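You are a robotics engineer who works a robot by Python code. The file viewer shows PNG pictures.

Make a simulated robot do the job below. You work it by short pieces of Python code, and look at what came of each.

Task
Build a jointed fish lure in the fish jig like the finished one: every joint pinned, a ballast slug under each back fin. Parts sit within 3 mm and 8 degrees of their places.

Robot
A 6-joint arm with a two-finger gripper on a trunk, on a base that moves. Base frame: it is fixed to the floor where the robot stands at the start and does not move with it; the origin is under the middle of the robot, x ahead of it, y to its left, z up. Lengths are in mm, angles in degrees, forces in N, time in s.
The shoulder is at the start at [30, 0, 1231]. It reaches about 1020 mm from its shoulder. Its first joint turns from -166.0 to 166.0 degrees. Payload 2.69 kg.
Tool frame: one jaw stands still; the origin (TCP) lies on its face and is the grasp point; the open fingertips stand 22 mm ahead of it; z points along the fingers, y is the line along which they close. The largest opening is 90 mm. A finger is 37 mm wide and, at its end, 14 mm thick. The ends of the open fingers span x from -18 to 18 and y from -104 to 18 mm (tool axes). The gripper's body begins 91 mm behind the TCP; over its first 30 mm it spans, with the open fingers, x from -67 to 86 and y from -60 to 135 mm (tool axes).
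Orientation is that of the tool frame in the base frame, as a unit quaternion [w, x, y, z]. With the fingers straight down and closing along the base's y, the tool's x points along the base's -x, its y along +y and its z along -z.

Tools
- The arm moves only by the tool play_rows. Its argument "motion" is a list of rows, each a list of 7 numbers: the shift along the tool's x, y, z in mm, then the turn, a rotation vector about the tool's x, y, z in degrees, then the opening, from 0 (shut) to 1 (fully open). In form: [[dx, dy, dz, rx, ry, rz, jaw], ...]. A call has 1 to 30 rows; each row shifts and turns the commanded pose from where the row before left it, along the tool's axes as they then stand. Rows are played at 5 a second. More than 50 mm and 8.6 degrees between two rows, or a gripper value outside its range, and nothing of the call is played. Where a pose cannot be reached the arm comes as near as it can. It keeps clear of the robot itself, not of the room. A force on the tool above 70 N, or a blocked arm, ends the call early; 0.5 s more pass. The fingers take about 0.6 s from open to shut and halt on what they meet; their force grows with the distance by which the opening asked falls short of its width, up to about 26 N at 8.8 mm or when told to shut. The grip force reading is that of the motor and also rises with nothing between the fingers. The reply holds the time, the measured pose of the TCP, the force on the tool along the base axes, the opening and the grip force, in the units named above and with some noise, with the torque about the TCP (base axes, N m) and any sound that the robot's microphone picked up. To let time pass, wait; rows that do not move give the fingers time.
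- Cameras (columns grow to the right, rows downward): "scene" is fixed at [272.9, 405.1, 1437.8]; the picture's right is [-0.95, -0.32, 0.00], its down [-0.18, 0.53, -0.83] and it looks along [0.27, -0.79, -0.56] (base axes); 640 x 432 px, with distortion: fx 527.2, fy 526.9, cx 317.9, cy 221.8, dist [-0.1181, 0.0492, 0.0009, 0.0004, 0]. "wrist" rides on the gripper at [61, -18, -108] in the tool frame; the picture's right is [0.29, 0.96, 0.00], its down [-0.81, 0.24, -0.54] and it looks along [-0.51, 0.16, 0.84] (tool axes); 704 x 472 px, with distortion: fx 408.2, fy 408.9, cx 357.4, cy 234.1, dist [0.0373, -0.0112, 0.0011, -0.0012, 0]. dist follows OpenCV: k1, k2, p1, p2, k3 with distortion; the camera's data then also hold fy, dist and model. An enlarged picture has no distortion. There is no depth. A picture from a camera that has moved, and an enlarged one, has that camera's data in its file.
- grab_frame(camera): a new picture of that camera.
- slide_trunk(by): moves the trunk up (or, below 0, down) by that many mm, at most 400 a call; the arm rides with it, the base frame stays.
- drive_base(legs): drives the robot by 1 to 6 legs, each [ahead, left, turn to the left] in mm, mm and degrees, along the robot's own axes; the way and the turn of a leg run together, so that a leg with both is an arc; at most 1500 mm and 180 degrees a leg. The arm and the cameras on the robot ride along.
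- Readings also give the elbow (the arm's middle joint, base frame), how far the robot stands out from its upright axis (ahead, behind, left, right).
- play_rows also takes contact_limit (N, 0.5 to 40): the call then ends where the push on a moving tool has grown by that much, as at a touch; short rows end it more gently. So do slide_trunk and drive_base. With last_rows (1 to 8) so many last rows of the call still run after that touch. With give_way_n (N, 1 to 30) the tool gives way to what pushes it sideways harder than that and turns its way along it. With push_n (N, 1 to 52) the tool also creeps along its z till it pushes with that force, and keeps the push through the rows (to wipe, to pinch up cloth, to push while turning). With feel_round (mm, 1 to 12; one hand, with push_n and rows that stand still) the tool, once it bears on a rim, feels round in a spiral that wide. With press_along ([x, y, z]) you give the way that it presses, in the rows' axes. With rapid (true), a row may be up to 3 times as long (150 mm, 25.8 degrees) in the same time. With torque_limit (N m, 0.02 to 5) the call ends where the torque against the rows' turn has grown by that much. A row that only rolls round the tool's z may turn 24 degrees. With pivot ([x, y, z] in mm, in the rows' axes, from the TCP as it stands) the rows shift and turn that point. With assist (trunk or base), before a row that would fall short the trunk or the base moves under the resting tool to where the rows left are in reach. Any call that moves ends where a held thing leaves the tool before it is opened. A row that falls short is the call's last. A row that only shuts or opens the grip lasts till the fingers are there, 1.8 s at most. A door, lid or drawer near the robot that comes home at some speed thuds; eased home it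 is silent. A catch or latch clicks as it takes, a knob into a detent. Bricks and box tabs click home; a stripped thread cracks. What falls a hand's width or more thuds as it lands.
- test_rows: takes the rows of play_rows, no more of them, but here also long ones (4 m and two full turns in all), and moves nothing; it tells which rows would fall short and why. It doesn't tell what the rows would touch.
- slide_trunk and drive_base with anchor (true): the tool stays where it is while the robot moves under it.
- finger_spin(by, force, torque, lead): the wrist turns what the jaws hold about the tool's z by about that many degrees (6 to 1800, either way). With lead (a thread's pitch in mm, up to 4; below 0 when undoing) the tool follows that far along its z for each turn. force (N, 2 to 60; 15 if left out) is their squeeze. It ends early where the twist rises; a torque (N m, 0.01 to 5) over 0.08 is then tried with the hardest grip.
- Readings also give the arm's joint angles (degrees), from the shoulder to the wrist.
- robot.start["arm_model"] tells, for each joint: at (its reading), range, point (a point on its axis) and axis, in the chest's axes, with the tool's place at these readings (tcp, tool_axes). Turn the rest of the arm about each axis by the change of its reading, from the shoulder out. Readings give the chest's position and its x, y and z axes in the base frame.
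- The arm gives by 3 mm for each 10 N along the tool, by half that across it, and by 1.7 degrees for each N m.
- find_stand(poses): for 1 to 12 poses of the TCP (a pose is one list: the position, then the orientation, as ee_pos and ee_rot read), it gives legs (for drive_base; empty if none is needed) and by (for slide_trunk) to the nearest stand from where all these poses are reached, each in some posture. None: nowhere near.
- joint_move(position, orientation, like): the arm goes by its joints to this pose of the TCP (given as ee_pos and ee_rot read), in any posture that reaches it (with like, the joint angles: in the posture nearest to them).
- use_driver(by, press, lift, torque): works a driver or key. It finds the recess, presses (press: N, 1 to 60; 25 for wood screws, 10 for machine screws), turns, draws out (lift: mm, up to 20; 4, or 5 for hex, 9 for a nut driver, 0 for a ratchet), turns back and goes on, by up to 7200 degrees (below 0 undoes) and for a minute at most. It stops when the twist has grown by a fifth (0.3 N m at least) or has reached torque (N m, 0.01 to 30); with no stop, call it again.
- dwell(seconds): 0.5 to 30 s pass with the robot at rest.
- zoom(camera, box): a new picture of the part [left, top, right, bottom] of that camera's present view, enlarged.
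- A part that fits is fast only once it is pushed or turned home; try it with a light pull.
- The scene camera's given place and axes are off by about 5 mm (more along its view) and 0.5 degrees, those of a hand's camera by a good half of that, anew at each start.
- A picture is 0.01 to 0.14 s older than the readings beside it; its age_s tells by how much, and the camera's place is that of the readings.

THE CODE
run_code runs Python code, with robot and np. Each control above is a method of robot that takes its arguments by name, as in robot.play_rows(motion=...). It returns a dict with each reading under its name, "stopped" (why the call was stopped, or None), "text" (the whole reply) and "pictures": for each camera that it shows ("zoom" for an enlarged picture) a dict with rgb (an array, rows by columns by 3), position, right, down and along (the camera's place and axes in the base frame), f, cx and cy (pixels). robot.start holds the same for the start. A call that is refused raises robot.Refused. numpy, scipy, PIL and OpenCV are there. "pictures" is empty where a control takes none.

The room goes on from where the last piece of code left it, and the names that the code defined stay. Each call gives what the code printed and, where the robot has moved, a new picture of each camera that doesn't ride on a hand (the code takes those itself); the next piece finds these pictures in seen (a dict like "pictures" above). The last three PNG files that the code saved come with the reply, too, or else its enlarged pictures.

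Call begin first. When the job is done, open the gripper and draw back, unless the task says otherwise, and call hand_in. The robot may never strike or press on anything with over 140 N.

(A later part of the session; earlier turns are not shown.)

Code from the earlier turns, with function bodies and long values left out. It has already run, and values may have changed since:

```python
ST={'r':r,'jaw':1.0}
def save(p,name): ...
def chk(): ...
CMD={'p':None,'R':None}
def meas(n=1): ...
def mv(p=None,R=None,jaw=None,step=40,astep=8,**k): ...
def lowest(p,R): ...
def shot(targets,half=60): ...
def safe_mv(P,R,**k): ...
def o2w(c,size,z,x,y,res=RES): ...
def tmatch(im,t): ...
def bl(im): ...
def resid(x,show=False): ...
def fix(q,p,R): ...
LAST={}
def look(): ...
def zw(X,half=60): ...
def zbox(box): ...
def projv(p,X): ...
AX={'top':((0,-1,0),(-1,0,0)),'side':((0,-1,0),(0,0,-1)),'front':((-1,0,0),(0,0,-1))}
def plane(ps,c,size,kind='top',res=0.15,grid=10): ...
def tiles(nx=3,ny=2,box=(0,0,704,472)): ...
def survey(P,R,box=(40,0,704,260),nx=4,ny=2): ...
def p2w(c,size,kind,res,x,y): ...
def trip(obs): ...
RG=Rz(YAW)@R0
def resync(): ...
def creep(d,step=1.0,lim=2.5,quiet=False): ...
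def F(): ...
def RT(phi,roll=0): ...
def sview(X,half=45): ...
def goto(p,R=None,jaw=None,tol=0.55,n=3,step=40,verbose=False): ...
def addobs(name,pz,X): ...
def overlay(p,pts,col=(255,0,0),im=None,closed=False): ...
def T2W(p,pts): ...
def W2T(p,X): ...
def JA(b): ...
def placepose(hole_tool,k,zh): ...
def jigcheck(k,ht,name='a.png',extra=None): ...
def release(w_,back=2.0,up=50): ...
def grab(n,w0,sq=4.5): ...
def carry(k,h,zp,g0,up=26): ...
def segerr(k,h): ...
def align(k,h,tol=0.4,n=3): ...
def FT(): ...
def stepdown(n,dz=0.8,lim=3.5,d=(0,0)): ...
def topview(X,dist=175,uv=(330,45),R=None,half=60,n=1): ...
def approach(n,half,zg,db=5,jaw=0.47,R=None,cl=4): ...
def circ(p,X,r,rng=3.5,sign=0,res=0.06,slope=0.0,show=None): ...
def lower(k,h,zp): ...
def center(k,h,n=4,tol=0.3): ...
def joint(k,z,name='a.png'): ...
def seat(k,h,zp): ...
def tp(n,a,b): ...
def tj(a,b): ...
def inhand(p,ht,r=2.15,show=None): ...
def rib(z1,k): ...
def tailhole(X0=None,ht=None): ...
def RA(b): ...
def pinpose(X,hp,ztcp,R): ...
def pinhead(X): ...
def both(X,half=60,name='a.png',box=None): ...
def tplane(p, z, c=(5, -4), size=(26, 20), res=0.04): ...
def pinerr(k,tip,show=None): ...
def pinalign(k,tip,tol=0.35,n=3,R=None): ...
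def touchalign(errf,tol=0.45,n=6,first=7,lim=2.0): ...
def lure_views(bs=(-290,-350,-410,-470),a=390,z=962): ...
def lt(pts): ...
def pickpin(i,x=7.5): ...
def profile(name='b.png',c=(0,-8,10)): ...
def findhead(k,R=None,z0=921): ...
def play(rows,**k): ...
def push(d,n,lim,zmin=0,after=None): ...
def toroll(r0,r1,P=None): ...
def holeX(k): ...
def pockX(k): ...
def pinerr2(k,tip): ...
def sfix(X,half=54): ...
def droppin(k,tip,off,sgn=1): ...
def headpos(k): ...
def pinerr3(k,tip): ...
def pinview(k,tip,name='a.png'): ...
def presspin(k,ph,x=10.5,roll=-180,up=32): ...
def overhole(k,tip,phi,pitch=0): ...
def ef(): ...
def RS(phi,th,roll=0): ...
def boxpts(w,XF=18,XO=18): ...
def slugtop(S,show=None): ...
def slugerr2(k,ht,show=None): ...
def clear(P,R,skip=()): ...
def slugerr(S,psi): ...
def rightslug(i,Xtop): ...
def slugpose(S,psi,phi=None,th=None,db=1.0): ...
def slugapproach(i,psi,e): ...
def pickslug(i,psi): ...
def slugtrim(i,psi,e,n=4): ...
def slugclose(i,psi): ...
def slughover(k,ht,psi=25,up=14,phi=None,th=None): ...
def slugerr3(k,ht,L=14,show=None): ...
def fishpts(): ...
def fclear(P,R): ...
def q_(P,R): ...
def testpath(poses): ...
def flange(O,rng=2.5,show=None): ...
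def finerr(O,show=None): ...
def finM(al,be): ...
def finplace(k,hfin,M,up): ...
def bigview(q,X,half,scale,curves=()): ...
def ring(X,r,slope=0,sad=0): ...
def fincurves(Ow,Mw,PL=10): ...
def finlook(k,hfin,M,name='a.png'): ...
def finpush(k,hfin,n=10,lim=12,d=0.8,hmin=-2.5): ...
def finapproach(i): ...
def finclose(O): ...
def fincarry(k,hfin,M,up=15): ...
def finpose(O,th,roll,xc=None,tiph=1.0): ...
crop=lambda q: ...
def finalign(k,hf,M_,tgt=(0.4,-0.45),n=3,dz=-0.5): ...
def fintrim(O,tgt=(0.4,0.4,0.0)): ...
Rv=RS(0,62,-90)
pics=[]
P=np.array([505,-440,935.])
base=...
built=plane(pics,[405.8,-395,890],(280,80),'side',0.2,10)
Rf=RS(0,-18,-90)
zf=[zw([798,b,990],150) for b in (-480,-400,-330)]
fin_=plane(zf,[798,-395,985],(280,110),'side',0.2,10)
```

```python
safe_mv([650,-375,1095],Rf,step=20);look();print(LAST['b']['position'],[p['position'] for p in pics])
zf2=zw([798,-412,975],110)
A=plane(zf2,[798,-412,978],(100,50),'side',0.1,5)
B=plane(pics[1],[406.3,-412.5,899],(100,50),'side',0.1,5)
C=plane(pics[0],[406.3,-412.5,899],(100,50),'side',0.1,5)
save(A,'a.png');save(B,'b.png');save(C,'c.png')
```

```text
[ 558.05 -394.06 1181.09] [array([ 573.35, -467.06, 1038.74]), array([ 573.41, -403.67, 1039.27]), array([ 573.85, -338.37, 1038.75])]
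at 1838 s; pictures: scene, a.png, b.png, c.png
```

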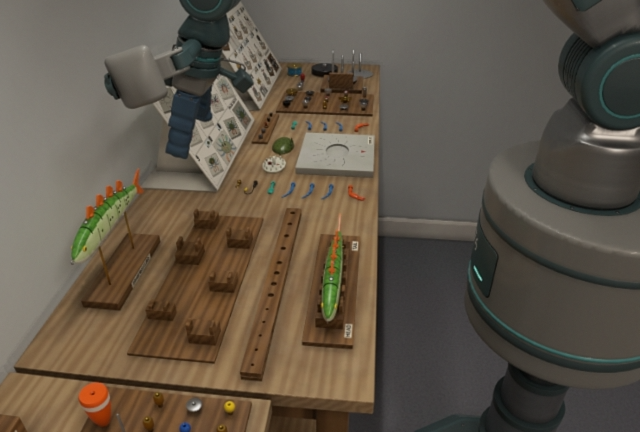

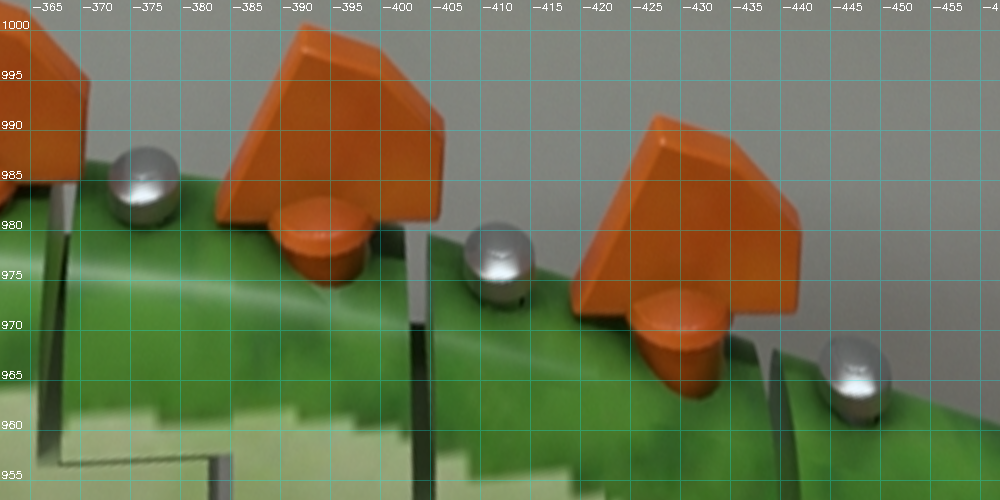

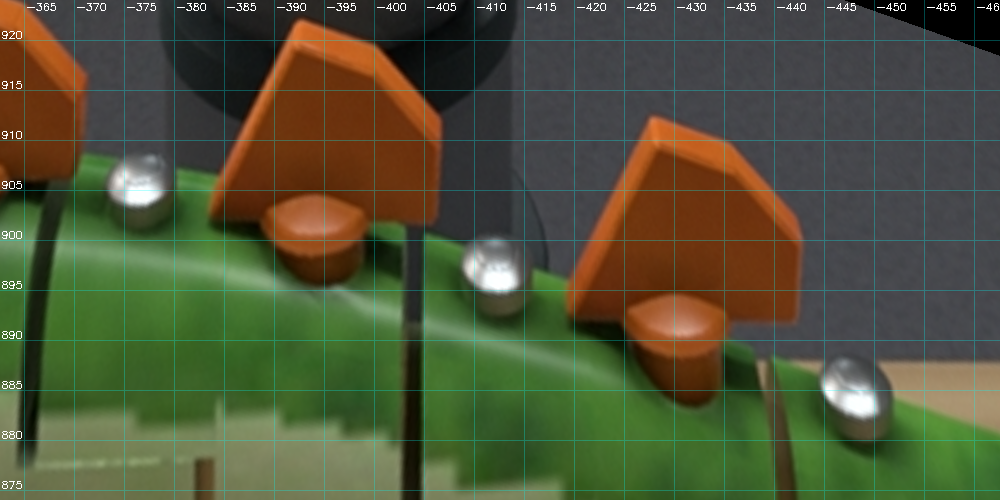

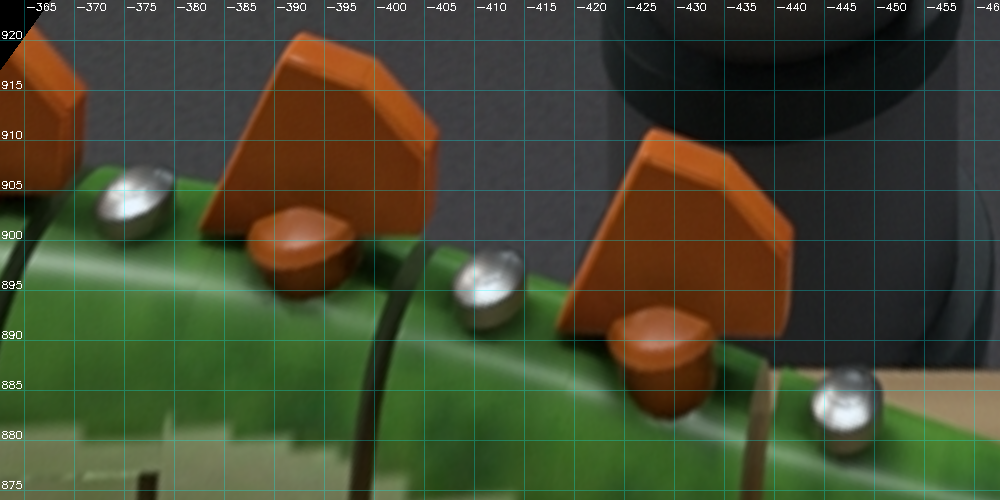

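```python
safe_mv([520,-380,1110],RT(0,-90),step=30,astep=6)
safe_mv([440,-380,1110],RG,step=30,astep=8)
ST['r']=robot.dwell(seconds=3);print(ST['r']['gripper_width'],ST['r']['text'][-200:])
look();top=zw([405.8,-390,900],260)
now=robot.grab_frame(camera='scene')['pictures']['scene']['rgb'];st0=robot.start['pictures']['scene']['rgb']
save(np.hstack([st0,now]),'a.png')
save(plane([top],[405.8,-385,905],(300,70),'top',0.22,0),'b.png')
save(sfix(np.array([405.8,-380,890.]),75)['rgb'],'c.png')
```

```text
90.2  y, heading: [83.4, -364.5, 12.7]
stands out: [546.0, 270.0, 270.0, 270.0]
chest position: [85.8, -366.5, 1230.7]
chest axes: [[0.9749, 0.2228, -0.0023], [-0.2228, 0.9749, 0.0], [0.0022, 0.0005, 1.0]]
at 1846 s; pictures: scene, a.png, b.png, c.png
```

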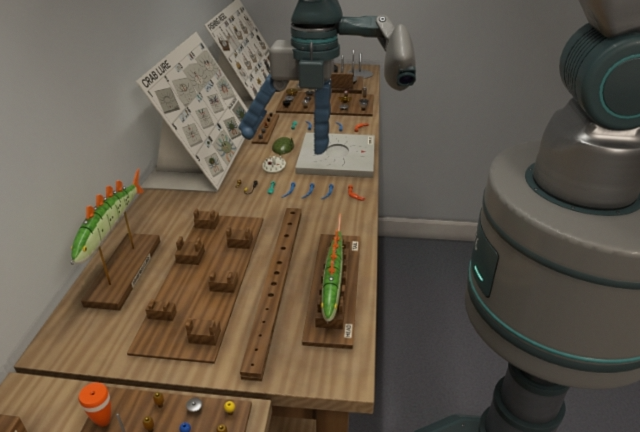

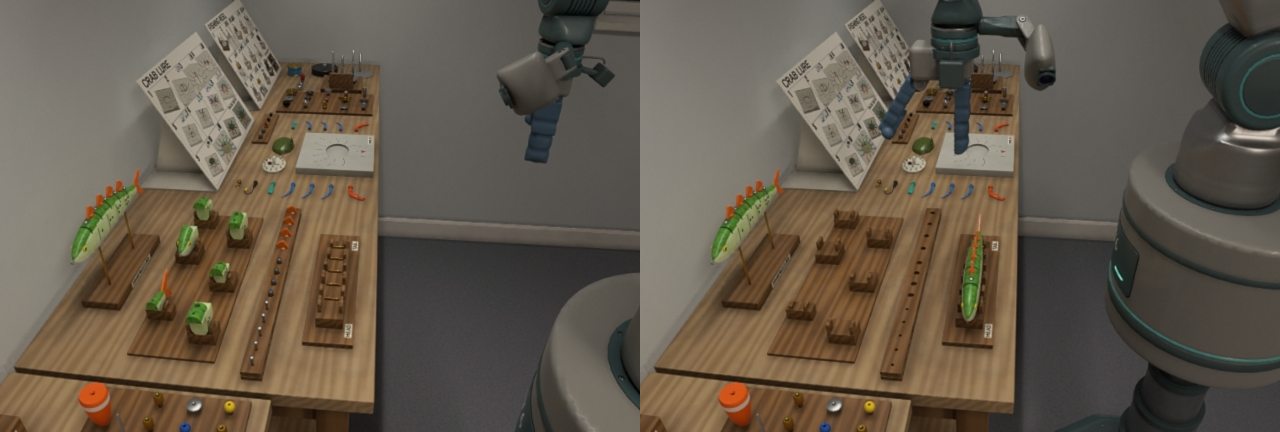

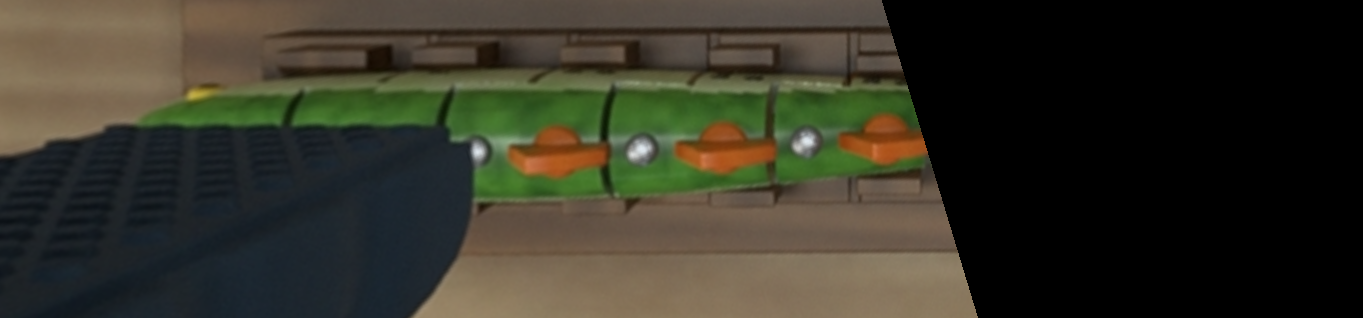

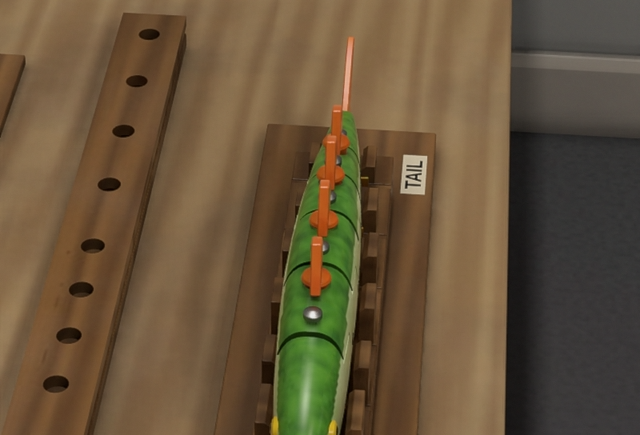

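Request:
hand_in()

```text
Handed in.
```

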